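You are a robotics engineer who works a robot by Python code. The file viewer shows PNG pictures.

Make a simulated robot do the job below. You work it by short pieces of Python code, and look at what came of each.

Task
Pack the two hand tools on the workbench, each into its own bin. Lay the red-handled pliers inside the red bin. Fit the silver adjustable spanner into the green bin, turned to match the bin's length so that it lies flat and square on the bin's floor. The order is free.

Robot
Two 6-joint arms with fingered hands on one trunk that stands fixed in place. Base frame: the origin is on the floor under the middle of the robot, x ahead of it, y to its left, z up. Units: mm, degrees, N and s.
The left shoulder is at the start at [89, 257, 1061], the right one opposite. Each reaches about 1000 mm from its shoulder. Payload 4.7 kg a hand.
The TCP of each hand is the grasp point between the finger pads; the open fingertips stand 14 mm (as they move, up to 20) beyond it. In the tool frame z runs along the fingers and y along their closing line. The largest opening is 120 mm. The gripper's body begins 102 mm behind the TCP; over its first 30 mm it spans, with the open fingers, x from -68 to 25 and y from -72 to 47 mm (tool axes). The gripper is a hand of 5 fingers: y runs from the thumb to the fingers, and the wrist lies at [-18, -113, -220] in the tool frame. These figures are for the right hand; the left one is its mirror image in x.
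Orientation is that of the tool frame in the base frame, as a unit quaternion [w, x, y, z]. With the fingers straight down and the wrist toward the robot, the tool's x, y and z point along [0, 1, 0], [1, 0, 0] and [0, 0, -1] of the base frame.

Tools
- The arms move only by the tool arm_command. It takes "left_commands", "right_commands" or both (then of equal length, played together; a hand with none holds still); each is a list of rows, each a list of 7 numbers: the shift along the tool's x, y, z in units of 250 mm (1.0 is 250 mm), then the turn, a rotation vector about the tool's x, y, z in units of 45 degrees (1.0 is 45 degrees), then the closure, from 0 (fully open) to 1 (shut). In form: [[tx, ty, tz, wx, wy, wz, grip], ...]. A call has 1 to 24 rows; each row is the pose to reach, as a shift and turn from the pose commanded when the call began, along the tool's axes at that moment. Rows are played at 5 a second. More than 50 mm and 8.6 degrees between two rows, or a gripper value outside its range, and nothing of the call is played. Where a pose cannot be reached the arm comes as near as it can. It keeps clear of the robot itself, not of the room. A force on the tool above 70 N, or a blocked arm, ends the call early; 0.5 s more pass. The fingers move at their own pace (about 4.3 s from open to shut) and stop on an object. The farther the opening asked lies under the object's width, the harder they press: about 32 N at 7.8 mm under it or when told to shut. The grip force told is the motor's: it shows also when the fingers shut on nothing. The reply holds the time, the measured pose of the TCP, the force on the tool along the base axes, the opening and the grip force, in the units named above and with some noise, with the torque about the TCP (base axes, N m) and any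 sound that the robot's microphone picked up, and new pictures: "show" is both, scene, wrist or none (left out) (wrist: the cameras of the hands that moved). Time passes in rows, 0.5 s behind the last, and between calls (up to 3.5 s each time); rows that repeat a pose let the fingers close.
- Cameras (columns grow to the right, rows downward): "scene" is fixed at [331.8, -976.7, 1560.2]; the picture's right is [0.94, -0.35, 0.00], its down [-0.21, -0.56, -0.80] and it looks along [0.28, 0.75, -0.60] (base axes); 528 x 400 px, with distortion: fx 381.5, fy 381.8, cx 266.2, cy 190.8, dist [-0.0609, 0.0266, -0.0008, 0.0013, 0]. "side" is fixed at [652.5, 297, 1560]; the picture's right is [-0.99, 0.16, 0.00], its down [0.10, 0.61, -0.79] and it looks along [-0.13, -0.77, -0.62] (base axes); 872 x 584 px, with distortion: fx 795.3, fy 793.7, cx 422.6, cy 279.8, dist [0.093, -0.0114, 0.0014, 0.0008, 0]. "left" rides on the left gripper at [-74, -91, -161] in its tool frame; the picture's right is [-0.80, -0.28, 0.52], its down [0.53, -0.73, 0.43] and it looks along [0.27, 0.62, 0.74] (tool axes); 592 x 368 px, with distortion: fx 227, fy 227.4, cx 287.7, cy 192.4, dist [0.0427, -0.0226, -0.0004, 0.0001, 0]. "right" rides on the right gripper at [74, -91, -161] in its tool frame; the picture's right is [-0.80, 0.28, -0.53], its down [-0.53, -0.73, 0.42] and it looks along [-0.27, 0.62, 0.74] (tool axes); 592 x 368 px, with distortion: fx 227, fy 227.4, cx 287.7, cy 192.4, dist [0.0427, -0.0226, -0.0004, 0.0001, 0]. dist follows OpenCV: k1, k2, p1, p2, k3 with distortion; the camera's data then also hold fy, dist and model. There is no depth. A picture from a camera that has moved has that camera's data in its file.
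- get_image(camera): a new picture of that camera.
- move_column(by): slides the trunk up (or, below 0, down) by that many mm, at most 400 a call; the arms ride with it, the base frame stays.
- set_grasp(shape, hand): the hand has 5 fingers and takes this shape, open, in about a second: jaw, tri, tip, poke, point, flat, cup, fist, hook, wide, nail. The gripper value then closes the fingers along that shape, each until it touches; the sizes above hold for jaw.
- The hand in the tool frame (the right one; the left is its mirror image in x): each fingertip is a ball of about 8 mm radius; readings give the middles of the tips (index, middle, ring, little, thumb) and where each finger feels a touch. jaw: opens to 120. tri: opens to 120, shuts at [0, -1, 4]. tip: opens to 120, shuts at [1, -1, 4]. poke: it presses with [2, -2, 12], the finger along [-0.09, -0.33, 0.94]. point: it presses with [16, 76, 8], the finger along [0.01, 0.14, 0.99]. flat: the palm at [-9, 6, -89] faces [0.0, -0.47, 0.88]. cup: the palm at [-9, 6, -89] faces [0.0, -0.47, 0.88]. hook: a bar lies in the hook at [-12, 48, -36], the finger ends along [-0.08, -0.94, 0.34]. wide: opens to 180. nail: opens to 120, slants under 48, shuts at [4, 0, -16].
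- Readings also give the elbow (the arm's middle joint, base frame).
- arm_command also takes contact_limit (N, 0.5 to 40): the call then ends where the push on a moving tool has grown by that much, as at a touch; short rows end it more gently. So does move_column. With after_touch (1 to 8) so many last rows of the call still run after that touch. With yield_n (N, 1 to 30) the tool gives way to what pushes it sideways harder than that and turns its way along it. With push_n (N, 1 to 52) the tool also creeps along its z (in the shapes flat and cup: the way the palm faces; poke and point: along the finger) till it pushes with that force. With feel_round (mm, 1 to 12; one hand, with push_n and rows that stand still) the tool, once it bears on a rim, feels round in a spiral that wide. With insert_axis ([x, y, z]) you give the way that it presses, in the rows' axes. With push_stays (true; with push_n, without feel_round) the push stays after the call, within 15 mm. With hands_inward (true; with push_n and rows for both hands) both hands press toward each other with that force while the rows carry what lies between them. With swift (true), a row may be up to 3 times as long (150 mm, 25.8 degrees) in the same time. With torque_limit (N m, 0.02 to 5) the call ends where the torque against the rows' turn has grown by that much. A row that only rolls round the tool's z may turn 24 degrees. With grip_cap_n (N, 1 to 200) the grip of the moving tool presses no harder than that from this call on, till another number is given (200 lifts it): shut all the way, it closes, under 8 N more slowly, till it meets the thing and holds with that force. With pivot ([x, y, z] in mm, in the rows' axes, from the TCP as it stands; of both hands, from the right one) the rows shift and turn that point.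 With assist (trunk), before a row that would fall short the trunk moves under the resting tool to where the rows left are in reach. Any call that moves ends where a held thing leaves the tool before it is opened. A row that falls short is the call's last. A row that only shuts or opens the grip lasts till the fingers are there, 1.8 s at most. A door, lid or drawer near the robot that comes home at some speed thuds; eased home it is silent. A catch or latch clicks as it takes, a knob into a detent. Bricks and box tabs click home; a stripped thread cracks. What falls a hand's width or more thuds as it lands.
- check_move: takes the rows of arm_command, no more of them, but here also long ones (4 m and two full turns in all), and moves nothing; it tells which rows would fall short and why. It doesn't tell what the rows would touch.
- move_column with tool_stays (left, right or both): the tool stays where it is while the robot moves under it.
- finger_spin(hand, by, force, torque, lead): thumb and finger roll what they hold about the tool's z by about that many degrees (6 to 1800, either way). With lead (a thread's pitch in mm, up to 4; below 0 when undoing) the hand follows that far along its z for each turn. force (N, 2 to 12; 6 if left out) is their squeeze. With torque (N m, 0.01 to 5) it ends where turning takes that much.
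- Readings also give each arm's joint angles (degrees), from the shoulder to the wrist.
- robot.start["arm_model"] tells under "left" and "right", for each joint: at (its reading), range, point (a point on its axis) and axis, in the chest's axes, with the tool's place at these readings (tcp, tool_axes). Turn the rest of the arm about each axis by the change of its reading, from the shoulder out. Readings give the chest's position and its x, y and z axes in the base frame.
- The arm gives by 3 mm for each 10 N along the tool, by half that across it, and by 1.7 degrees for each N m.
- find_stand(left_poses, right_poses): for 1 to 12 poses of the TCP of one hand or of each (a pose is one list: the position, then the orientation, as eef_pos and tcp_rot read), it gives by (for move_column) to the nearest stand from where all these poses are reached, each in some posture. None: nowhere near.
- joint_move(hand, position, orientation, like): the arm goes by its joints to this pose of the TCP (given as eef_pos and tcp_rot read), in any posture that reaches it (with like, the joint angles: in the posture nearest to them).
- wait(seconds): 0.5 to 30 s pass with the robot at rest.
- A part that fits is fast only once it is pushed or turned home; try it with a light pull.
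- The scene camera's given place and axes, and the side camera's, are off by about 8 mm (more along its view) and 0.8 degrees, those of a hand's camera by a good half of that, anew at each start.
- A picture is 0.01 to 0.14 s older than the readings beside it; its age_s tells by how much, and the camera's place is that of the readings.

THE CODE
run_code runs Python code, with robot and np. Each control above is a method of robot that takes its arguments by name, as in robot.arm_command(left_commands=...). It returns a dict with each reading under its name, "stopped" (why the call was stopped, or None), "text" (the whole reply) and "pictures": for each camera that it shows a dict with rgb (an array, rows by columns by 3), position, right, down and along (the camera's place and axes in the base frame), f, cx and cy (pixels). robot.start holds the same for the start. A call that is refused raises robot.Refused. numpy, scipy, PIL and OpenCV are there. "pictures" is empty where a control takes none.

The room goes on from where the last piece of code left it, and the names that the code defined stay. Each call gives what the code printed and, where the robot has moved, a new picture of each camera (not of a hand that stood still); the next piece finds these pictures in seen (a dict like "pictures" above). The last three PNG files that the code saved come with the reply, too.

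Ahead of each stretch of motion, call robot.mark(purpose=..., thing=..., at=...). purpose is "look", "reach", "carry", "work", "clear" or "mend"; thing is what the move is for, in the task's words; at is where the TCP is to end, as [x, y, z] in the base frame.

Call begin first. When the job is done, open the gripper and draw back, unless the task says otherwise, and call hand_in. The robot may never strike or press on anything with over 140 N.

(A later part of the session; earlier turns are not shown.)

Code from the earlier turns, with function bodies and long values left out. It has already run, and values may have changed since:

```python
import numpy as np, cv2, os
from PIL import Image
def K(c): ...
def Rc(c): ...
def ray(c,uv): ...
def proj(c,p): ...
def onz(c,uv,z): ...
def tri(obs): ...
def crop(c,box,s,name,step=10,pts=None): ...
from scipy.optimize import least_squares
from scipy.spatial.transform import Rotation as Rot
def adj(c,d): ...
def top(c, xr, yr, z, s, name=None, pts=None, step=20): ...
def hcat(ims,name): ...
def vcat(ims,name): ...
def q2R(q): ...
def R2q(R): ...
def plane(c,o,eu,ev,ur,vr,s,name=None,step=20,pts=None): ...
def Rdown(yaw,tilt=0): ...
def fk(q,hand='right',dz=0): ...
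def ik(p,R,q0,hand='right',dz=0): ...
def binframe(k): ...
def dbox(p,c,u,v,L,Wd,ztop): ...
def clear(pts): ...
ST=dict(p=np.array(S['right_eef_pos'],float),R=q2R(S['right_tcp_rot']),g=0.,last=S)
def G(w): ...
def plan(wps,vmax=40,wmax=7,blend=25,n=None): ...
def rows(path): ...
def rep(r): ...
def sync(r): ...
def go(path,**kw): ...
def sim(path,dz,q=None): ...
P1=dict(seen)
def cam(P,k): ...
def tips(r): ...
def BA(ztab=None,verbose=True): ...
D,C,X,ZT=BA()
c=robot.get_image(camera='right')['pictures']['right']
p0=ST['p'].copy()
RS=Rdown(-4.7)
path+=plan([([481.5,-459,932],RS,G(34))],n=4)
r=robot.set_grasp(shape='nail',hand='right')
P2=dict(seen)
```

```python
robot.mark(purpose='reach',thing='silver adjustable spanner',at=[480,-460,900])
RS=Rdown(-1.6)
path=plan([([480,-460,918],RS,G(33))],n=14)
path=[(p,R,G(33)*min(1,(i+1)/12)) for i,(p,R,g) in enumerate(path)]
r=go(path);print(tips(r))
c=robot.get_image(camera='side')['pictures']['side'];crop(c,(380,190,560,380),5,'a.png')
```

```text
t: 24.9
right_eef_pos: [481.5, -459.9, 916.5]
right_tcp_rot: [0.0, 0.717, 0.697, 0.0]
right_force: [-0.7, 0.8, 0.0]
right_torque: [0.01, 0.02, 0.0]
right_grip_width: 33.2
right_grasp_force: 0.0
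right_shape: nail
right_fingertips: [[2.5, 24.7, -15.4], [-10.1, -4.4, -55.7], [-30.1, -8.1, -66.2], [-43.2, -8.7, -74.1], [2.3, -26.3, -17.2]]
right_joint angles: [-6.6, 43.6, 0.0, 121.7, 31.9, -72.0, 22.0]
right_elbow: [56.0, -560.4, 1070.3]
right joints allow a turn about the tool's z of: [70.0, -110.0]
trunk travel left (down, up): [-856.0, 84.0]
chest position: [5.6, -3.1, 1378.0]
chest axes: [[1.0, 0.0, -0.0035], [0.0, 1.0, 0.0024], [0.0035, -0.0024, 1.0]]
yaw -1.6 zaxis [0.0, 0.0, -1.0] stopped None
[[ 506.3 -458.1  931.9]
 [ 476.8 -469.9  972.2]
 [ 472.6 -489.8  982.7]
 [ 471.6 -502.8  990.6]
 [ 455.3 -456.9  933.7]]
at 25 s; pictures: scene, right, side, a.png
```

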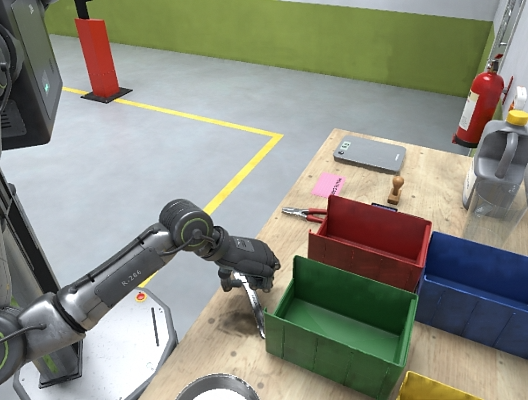

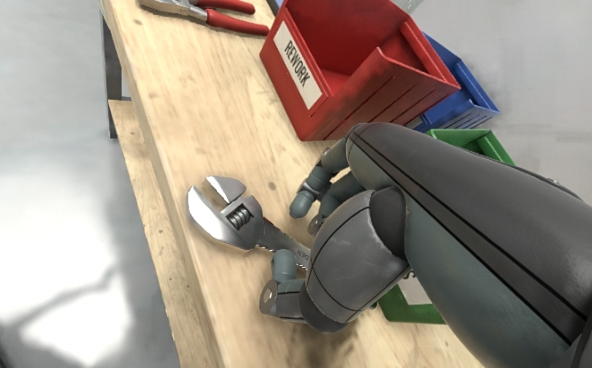

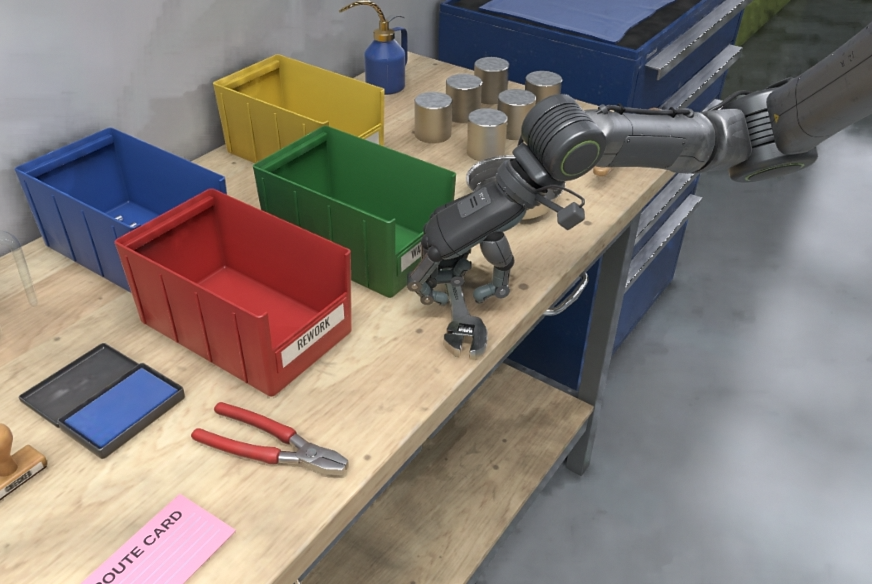

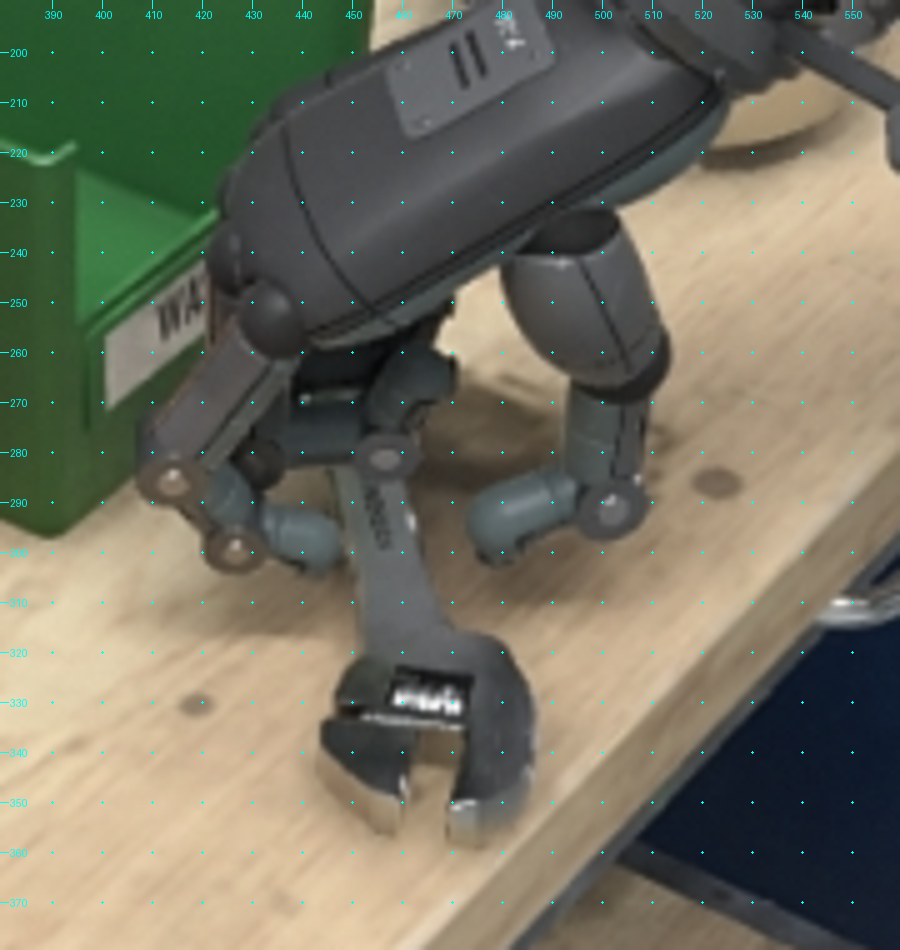

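```python
P3=dict(seen);r3=ST['last']
sync(ST['last'])
path=plan([([480.8,-459.7,892],RS,G(33))],n=7)
r=go(path,contact_limit=3);print(tips(r))
if r['stopped'] and r['right_eef_pos'][2]<898:
    r=go([(ST['p'].copy(),ST['R'],1.0)]*5,grip_cap_n=10,push_n=3);print(tips(r))
c=robot.get_image(camera='right')['pictures']['right'];crop(c,(170,150,390,330),5,'a.png')
c=robot.get_image(camera='side')['pictures']['side'];crop(c,(400,260,530,370),8,'b.png')
```

```text
t: 27.3
right_eef_pos: [480.1, -460.6, 894.8]
right_tcp_rot: [0.001, 0.717, 0.697, 0.0]
right_force: [-0.2, 0.6, 2.4]
right_torque: [0.03, -0.04, -0.03]
right_grip_width: 32.7
right_grasp_force: 0.0
right_shape: nail
right_fingertips: [[2.3, 25.4, -15.1], [-11.0, -5.1, -55.3], [-30.1, -8.1, -66.2], [-43.2, -8.7, -74.1], [2.3, -26.5, -15.8]]
right_touch: [[6.5, 19.7, -6.1], -, -, -, -]
right_joint angles: [-7.4, 40.9, 0.0, 119.2, 30.3, -69.6, 19.3]
right_elbow: [49.3, -548.6, 1055.0]
right joints allow a turn about the tool's z of: [80.0, -120.0]
trunk travel left (down, up): [-856.0, 84.0]
chest position: [5.5, -2.6, 1378.0]
chest axes: [[1.0, 0.0001, -0.0034], [-0.0001, 1.0, 0.0021], [0.0034, -0.0021, 1.0]]
stopped in row 7 (right hand): the force on the tool changed by as much as was asked; the commanded pose now lies on the row's line, as far along as the tool got
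yaw -1.6 zaxis [0.001, -0.001, -1.0] stopped stopped in row 7 (right hand): the force on the tool changed by as much as was asked; the commanded pose now lies on the row's line, as far along as the tool got
[[ 505.5 -459.   909.9]
 [ 474.6 -471.4  950.1]
 [ 471.1 -490.4  961. ]
 [ 470.1 -503.4  968.9]
 [ 453.7 -457.5  910.6]]
t: 29.6
right_eef_pos: [479.2, -461.3, 892.6]
right_tcp_rot: [0.0, 0.717, 0.697, 0.0]
right_force: [-1.0, -1.2, 3.8]
right_mean force: [-0.39, -1.7, 3.62]
right_torque: [0.07, 0.02, -0.01]
right_grip_width: 19.4
right_grasp_force: 10.0
right_shape: nail
right_fingertips: [[2.9, 17.2, -15.6], [-9.2, -2.8, -68.8], [-29.5, -5.9, -78.0], [-44.6, -7.4, -83.7], [2.6, -20.4, -17.4]]
right_touch: [[5.0, 10.9, -13.4], -, -, -, [3.4, -13.5, -15.7]]
right_joint angles: [-7.3, 40.7, 0.0, 119.1, 30.2, -69.7, 19.2]
right_elbow: [47.5, -544.3, 1054.0]
right joints allow a turn about the tool's z of: [80.0, -120.0]
trunk travel left (down, up): [-856.0, 84.0]
chest position: [5.1, -3.0, 1378.0]
chest axes: [[1.0, 0.0, -0.0032], [0.0, 1.0, 0.0024], [0.0032, -0.0024, 1.0]]
yaw -1.6 zaxis [0.0, 0.0, -1.0] stopped None
[[ 496.5 -458.9  908.2]
 [ 476.1 -470.4  961.4]
 [ 472.5 -490.6  970.6]
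 [ 470.5 -505.7  976.3]
 [ 458.9 -458.1  910. ]]
at 30 s; pictures: scene, right, side, a.png, b.png
```

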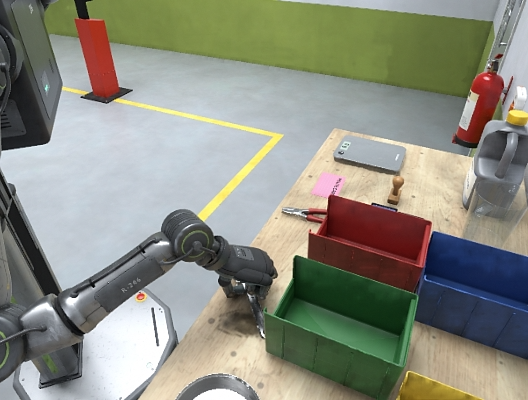

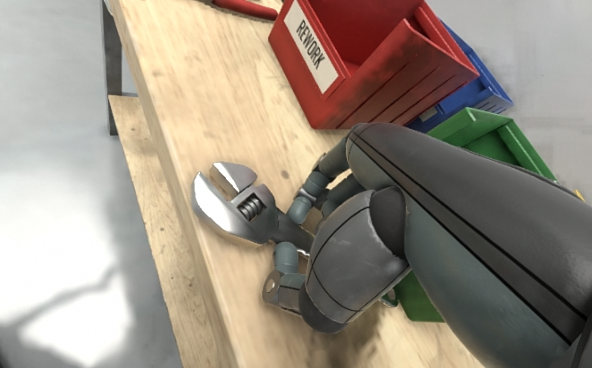

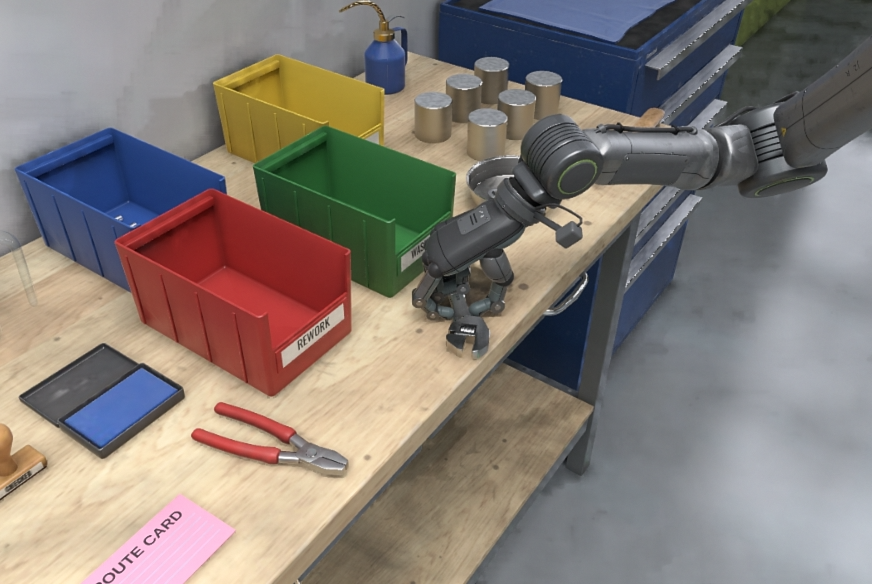

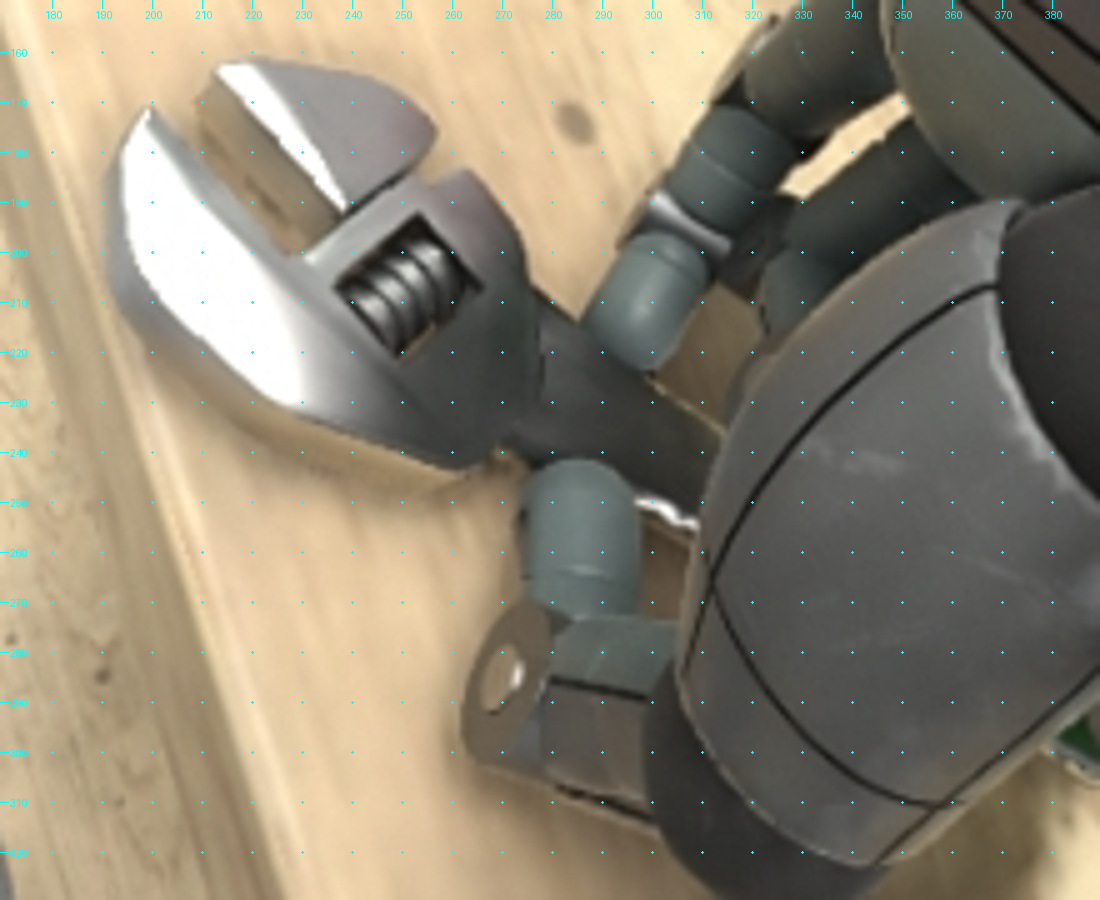

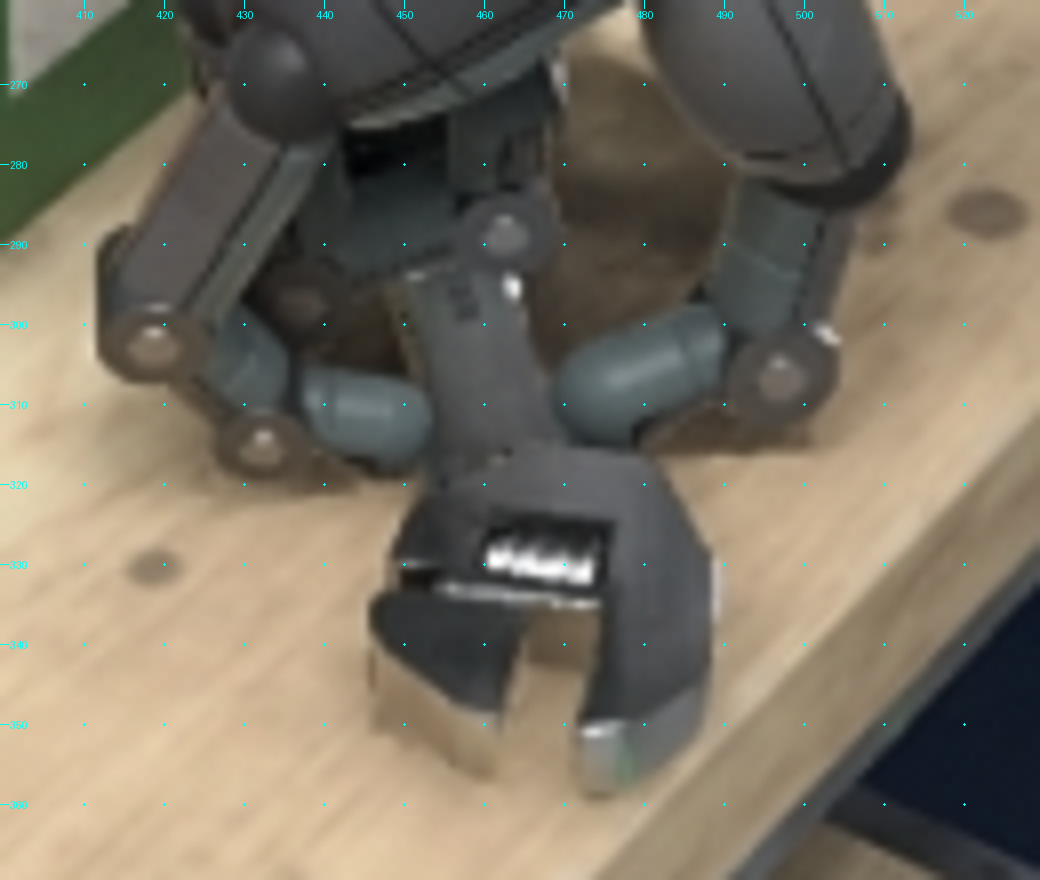

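```python
P4=dict(seen);r4=ST['last']
robot.mark(purpose='carry',thing='silver adjustable spanner',at=[577,-615,897])
p0=ST['p'].copy()
path=[(p0+d,RS,1.0) for d in np.array([[0,0,3],[0,0,8],[-1,1,15],[-3,3,23],[-5,5,30]])]
r=go(path)
c=robot.get_image(camera='right')['pictures']['right'];crop(c,(170,150,390,330),5,'a.png')
c=robot.get_image(camera='scene')['pictures']['scene'];crop(c,(190,230,310,360),7,'b.png')
```

```text
t: 31.1
right_eef_pos: [475.5, -455.5, 922.1]
right_tcp_rot: [0.0, 0.717, 0.697, 0.0]
right_force: [0.2, 0.0, -2.0]
right_torque: [0.03, 0.0, -0.03]
right_grip_width: 16.4
right_grasp_force: 10.2
right_shape: nail
right_fingertips: [[3.7, 15.2, -15.8], [-9.2, -2.8, -68.8], [-29.4, -4.2, -77.9], [-44.1, -5.9, -84.2], [3.3, -19.9, -15.7]]
right_touch: [[3.9, 9.3, -12.9], -, -, -, [5.0, -13.3, -6.9]]
right_joint angles: [-7.0, 43.6, 0.0, 123.6, 31.4, -73.1, 23.0]
right_elbow: [53.2, -560.4, 1065.9]
right joints allow a turn about the tool's z of: [70.0, -110.0]
trunk travel left (down, up): [-856.0, 84.0]
chest position: [5.7, -3.2, 1378.0]
chest axes: [[1.0, 0.0, -0.0036], [0.0, 1.0, 0.0026], [0.0036, -0.0026, 1.0]]
yaw -1.6 zaxis [0.0, 0.0, -1.0] stopped None
at 31 s; pictures: scene, right, side, a.png, b.png
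```

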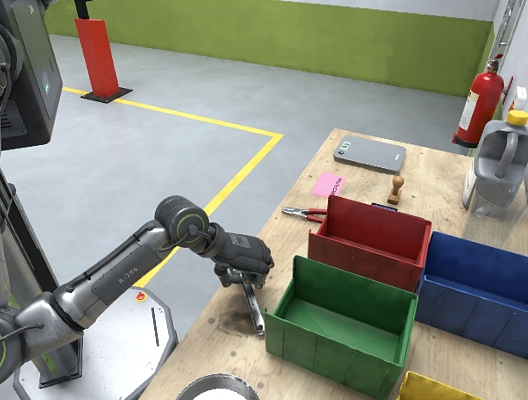

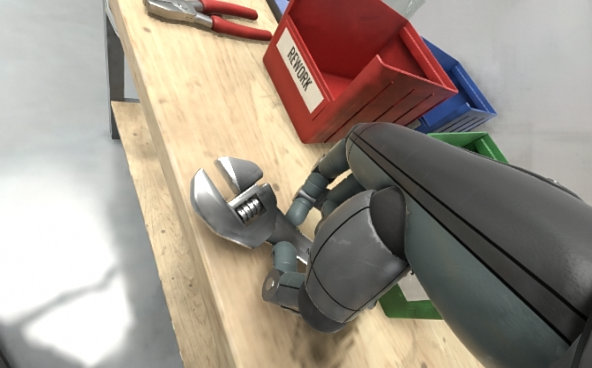

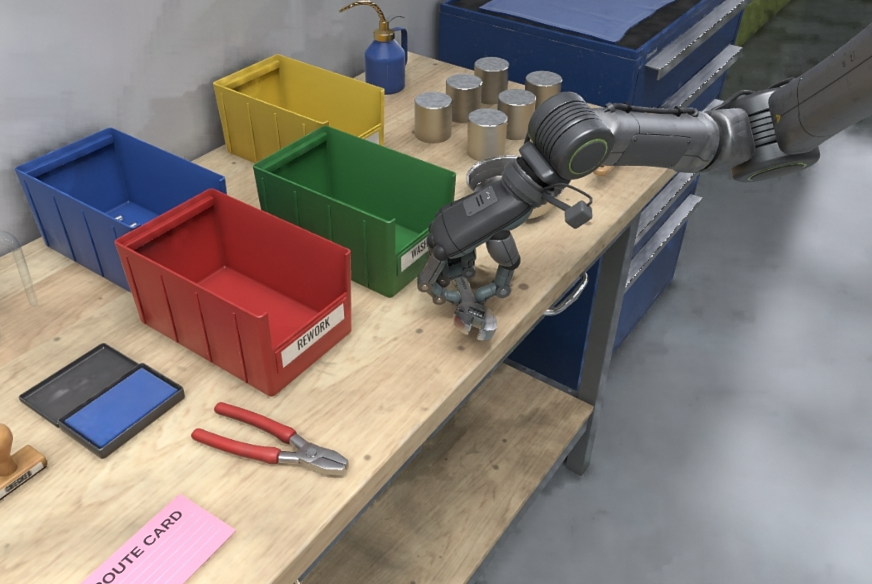

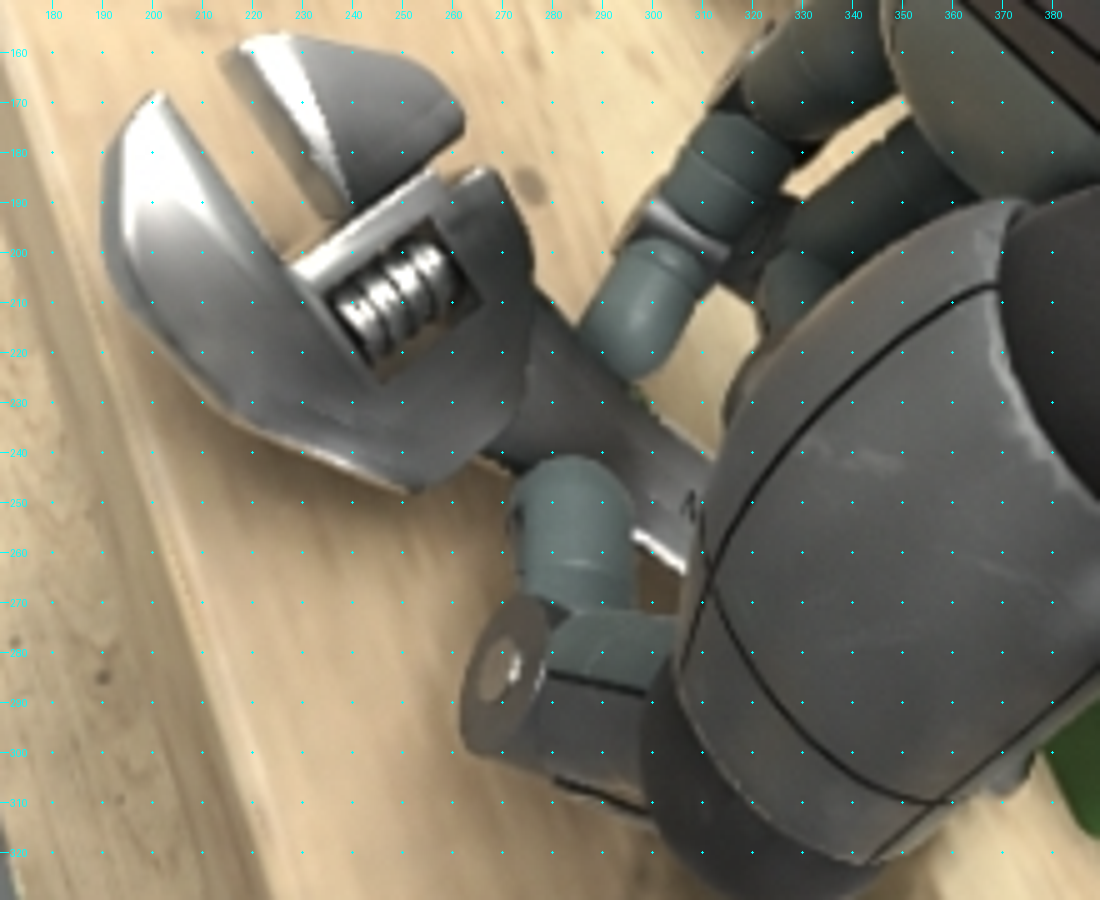

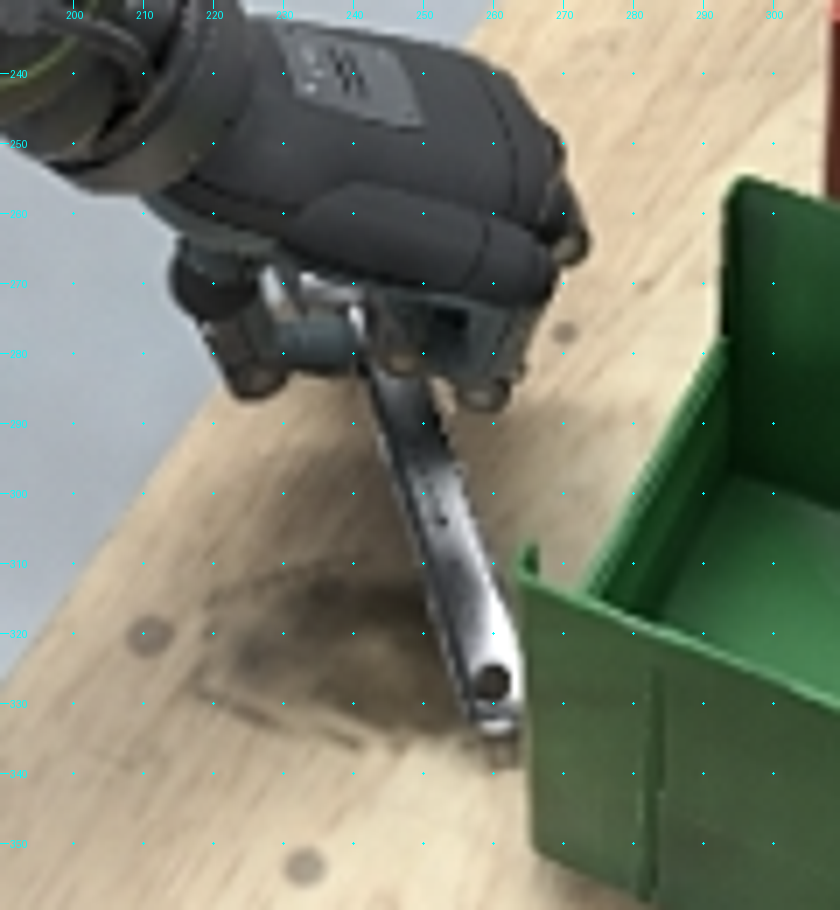

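```python
P5=dict(seen);r5=ST['last']
gi=robot.get_image(camera='side');print(gi.keys(),gi['text'])
T=tips(r5);gp=(T[0]+T[4])/2;print(gp)
for z in [906,908,910,915,920,925]:
    h=onz(C['scene'],(260,326.7),z);print(z,h,np.linalg.norm(h-gp))
print('orig hole',[onz(C['scene'],(262.6,333),z) for z in (906,908)])
c4=cam(P4,'right');c5=cam(P5,'right')
A=[(199.5,171),(212.5,162.5),(237,207),(253,192.5),(266,207),(249.5,222),(257,175.5),(230,202),(263,183.5)]
B=[(201,167.5),(217,158.5),(234,209),(255.5,192.8),(266,209.5),(245.5,226),(262.5,173),(226.5,202.5),(267.5,183)]
M=np.array([onz(c4,a,ZT+(11 if i<2 else 13.5)) for i,a in enumerate(A)]);print(M)
T4=tips(r4);g4=(T4[0]+T4[4])/2
hole=g4+np.array([-0.5,-112.5,0]);hole[2]=907
def f(x):
    R=Rot.from_rotvec(np.radians(x[3:]))
    return np.r_[(proj(c5,R.apply(M-g4)+gp+x[:3])-B).ravel(),proj(C['scene'],R.apply(hole-g4)+gp+x[:3])[0]-(260,326.7)]
o=least_squares(f,np.zeros(6));print(o.x,o.fun,Rot.from_rotvec(np.radians(o.x[3:])).apply(hole-g4)+gp+o.x[:3])
crop(gi['pictures']['side'],(400,240,530,360),8,'a.png')
```

```text
dict_keys(['stopped', 'text', 'taken', 'pictures']) taken
[ 473.2 -451.9  937.9]
906 [ 471.6 -556.6  906. ] 109.39509124508089
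908 [ 471.1 -557.9  908. ] 110.06870656478976
910 [ 470.7 -559.1  910. ] 110.79077343079187
915 [ 469.6 -562.3  915. ] 112.8016565912426
920 [ 468.6 -565.5  920. ] 115.09382730383939
925 [ 467.5 -568.7  925. ] 117.65084588962935
orig hole [array([ 471.8, -571.6,  906. ]), array([ 471.3, -572.8,  908. ])]
[[ 484.3 -377.7  910.4]
 [ 496.  -381.5  910.4]
 [ 472.8 -410.8  912.9]
 [ 490.  -416.7  912.9]
 [ 484.8 -430.1  912.9]
 [ 467.4 -423.1  912.9]
 [ 505.8 -413.9  912.9]
 [ 473.5 -405.1  912.9]
 [ 502.2 -420.8  912.9]]
[ -1.7  -0.5  -4.3   4.8 -21.8  -2.5] [ 0.4 -0.1 -0.4 -1.2  0.6  0.1 -1.   0.5 -0.6 -0.  -0.6 -0.9  0.1  0.7  1.6  1.2 -0.   0.  -0.  -1. ] [ 468.9 -564.3  921.3]
at 31 s; pictures: a.png
```

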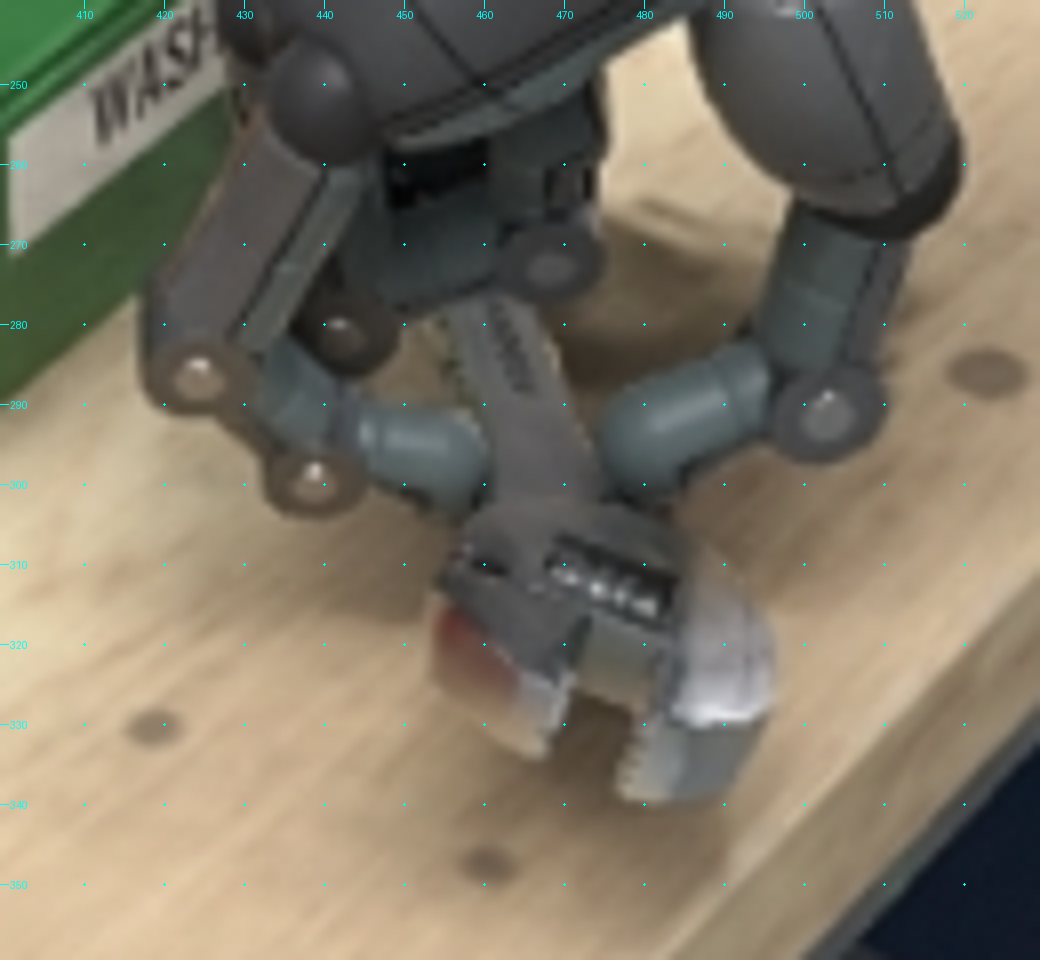

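```python
p5=np.array(r5['right_eef_pos']);R5=q2R(r5['right_tcp_rot'])
p3=np.array(r3['right_eef_pos']);R3=q2R(r3['right_tcp_rot'])
hcat([plane(cam(P5,'side'),p5+R5[:,0]*7,R5[:,1],R5[:,2],(-100,90),(-140,20),3.5,step=10),plane(cam(P3,'side'),p3+R3[:,0]*7,R3[:,1],R3[:,2],(-100,90),(-140,20),3.5,step=10)],'a.png')
hcat([plane(cam(P5,k),p5-R5[:,0]*18,R5[:,1],R5[:,2],(-170,80),(-260,20),2.6,step=20) for k in ['side','scene']],'b.png')
ims=[]
for b in 'gr':
    c,u,v,L,Wd=binframe(b)
    row=[plane(cam(P1,k),np.r_[c,1023],np.r_[u,0],-np.r_[v,0],(-130,130),(-90,90),2.6,step=20) for k in ['side','scene']]
    hcat(row,'t.png');ims.append(Image.open('t.png').copy())
os.remove('t.png');vcat(ims,'c.png')
```

```text
at 31 s; pictures: a.png, b.png, c.png
```

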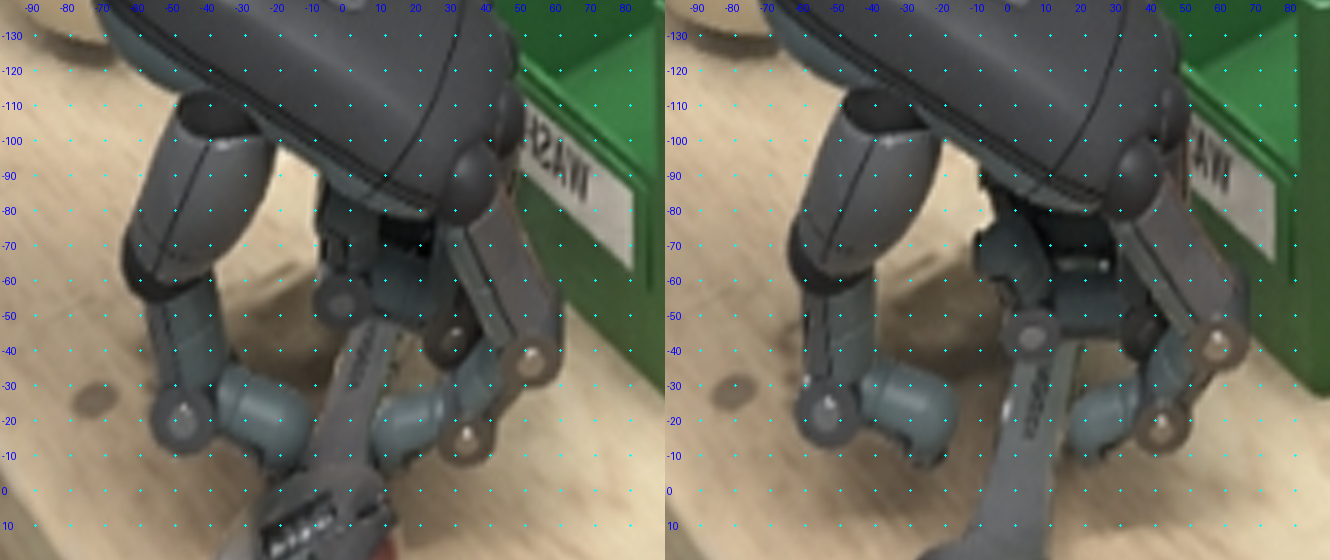

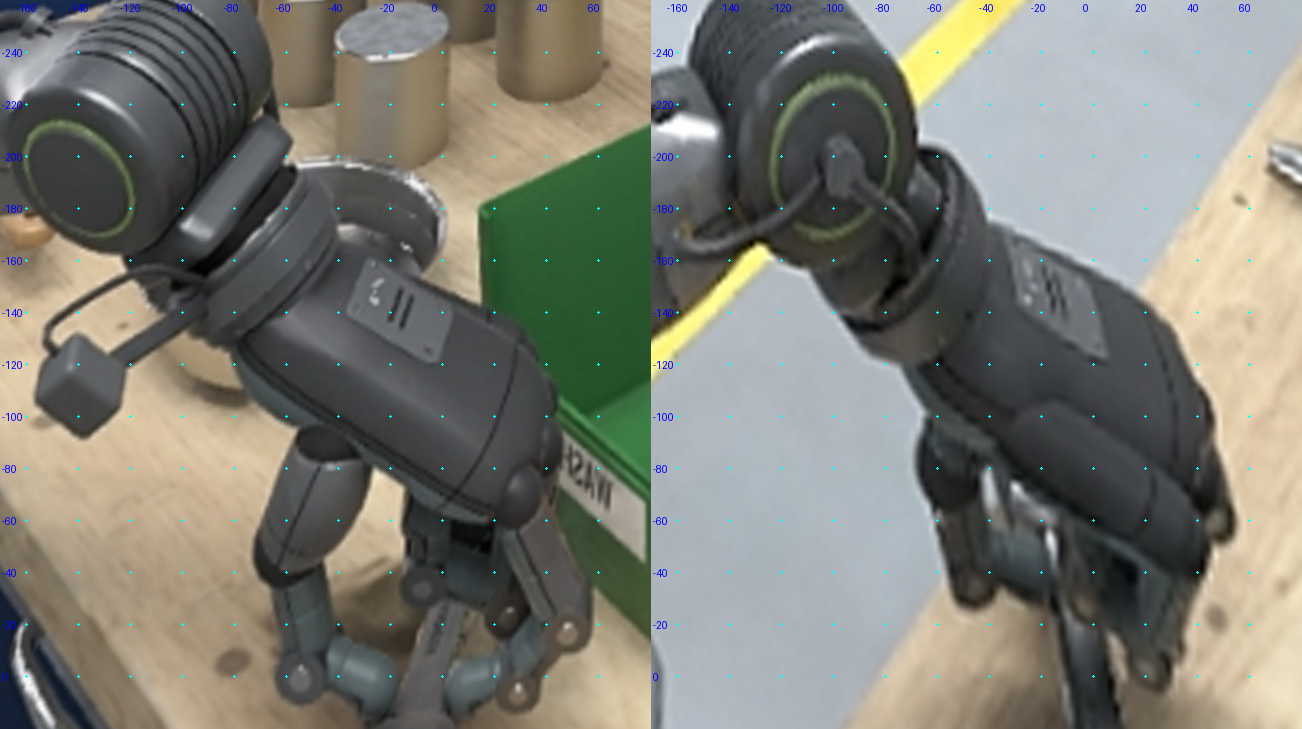

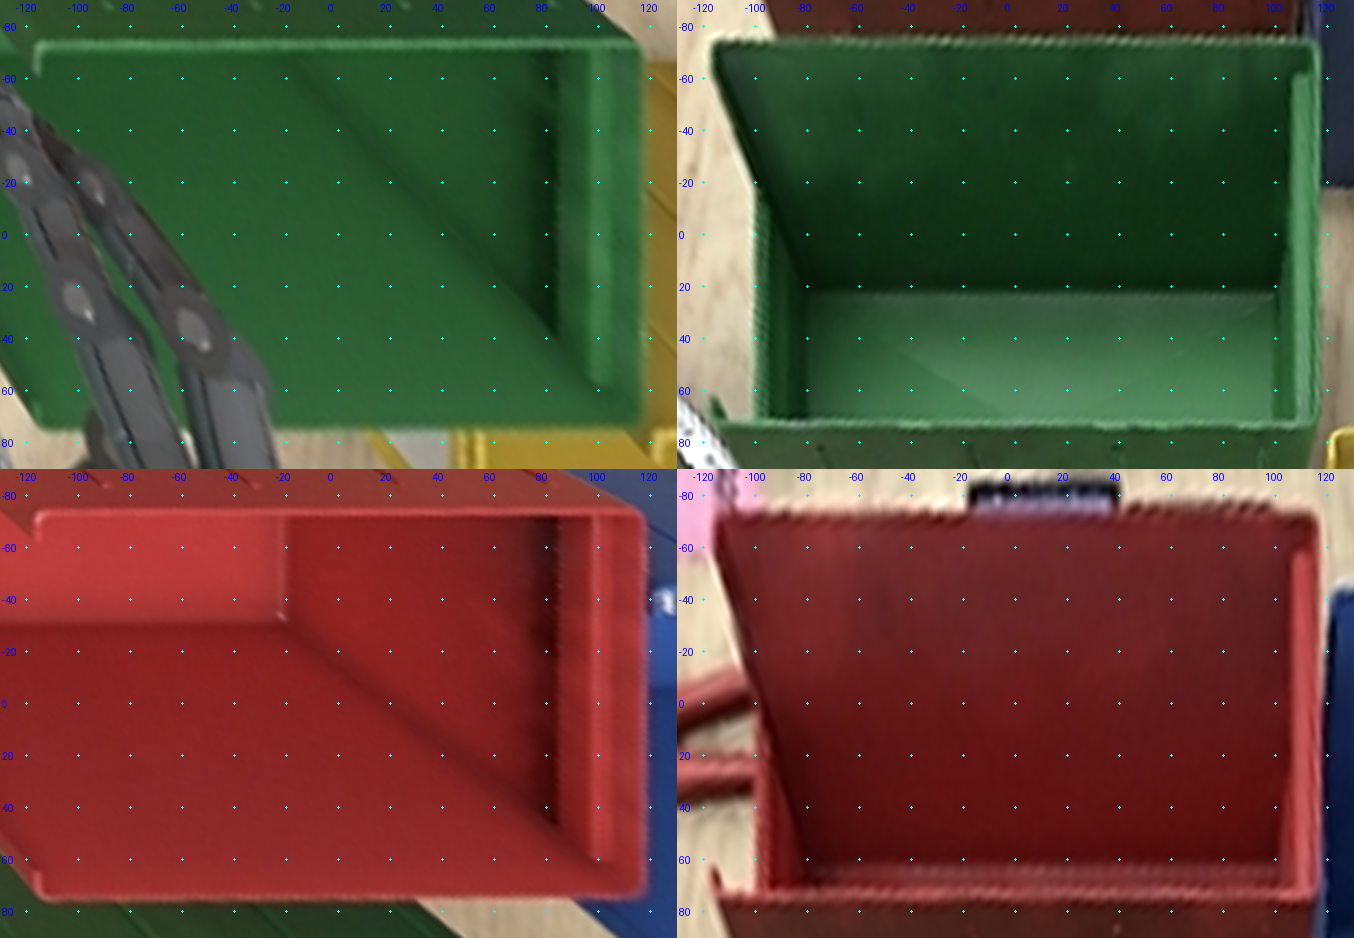

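```python
cg,ug,vg,_,_=binframe('g');cr,ur,vr,_,_=binframe('r')
def BG(u,v,z): return np.r_[cg+u*ug+v*vg,z]
def BR(u,v,z): return np.r_[cr+u*ur+v*vr,z]
def inG(p): p=np.array(p);return np.array([(p[:2]-cg)@ug,(p[:2]-cg)@vg,p[2]])
def inR(p): p=np.array(p);return np.array([(p[:2]-cr)@ur,(p[:2]-cr)@vr,p[2]])
for uv in [(396,250),(449,208)]:
    o,d=ray(C['side'],uv);t=(-115-(o[:2]-cg)@ug)/(d[:2]@ug);print('front wall top',inG(o+t*d))
sync(ST['last'])
RG=Rdown(44.7,8)
robot.mark(purpose='carry',thing='silver adjustable spanner',at=BG(-18,-6,900).tolist())
path=plan([([462,-448,1010],Rdown(-1.6,3),1),([475,-475,1068],Rdown(6,5),1),(BG(-50,-6,1068),Rdown(42,8),1),(BG(-38,-6,1050),RG,1)],n=20,blend=18)
for p,R,g in path: print(p,'tail',inG(p+R@[-120,-3,8]))
print(robot.check_move(right_commands=rows(path))['text'])
```

```text
front wall top [-115.    58.   972.2]
front wall top [-115.   -62.   973.4]
[ 474.7 -455.   927.6] tail [-132.4  -46.   919.6]
[ 472.8 -454.   939.6] tail [-134.5  -46.6  931.7]
[ 470.1 -452.5  957.2] tail [-137.5  -47.5  949.2]
[ 466.8 -450.8  979. ] tail [-141.1  -48.6  971.1]
[ 464.6 -450.5 1000.6] tail [-142.3  -49.6  992.8]
[ 465.5 -454.6 1021.4] tail [-136.7  -50.  1013.6]
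[ 469.1 -462.8 1041.1] tail [-124.9  -49.8 1033.4]
[ 474.2 -472.7 1057.7] tail [-110.5  -49.  1050. ]
[ 481.  -484.6 1066.1] tail [ -92.8  -47.4 1058.6]
[ 489.3 -498.1 1067.9] tail [ -72.7  -44.9 1060.5]
[ 497.9 -512.  1068. ] tail [ -52.5  -41.9 1060.8]
[ 506.5 -526.  1068. ] tail [ -32.6  -38.7 1060.9]
[ 515.1 -540.  1068. ] tail [ -13.3  -35.2 1060.9]
[ 523.7 -553.9 1068. ] tail [   5.6  -31.5 1060.9]
[ 532.3 -567.9 1068. ] tail [  23.9  -27.6 1060.9]
[ 540.9 -581.8 1067.9] tail [  41.7  -23.5 1060.7]
[ 549.5 -595.3 1066.2] tail [  58.6  -19.3 1058.8]
[ 556.5 -604.8 1060.4] tail [  70.9  -15.4 1052.9]
[ 561.3 -610.5 1053.5] tail [  78.6  -12.5 1046. ]
[ 563.5 -613.  1050. ] tail [  82.   -11.1 1042.5]
every row is in reach
right fingertips at the last pose, as now bent (base frame): [[573.0, -597.0, 1064.0], [576.0, -615.0, 1119.0], [589.0, -629.0, 1128.0], [599.0, -639.0, 1134.0], [549.0, -623.0, 1069.0]]
at 31 s; pictures: scene, side
```

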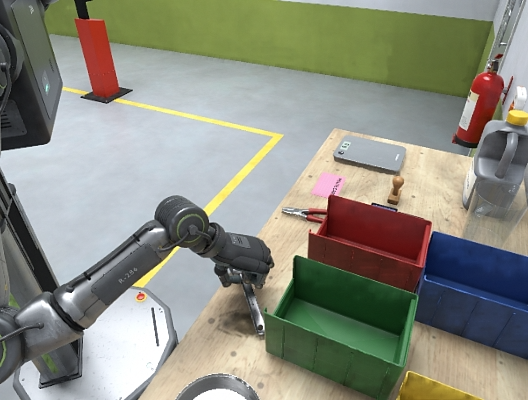

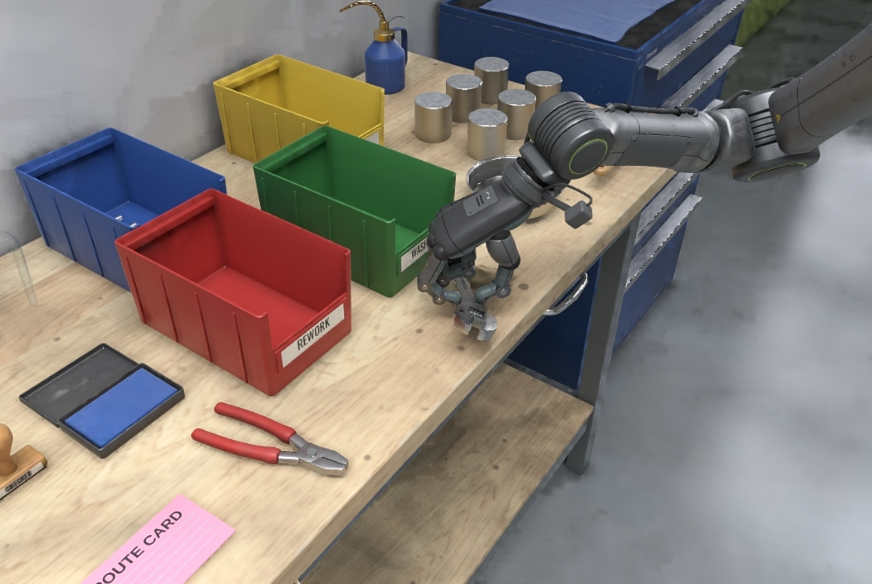

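```python
r=go(path)
c=robot.get_image(camera='right')['pictures']['right'];crop(c,(170,150,390,330),5,'a.png')
c=robot.get_image(camera='side')['pictures']['side'];crop(c,(270,100,470,240),6,'b.png')
```

```text
t: 35.6
right_eef_pos: [564.9, -612.9, 1049.8]
right_tcp_rot: [-0.028, 0.382, 0.921, -0.067]
right_force: [0.2, 0.2, -3.4]
right_torque: [0.01, -0.02, 0.06]
right_grip_width: 14.4
right_grasp_force: 10.0
right_shape: nail
right_fingertips: [[3.7, 15.8, -13.6], [-9.2, -2.8, -68.8], [-29.4, -4.2, -77.9], [-44.1, -5.9, -84.2], [2.9, -19.1, -15.7]]
right_touch: [[3.7, 11.0, -12.1], -, -, -, [4.1, -12.3, -7.8]]
right_joint angles: [17.8, 65.0, 0.0, 83.8, 84.2, -83.6, -44.0]
right_elbow: [194.6, -645.6, 1220.3]
right joints allow a turn about the tool's z of: [110.0, -40.0]
trunk travel left (down, up): [-856.0, 84.0]
chest position: [6.1, -4.2, 1378.3]
chest axes: [[1.0, 0.0, -0.0045], [0.0, 1.0, 0.0033], [0.0045, -0.0033, 1.0]]
yaw 44.9 zaxis [-0.103, -0.102, -0.989] stopped None
at 36 s; pictures: scene, right, side, a.png, b.png
```

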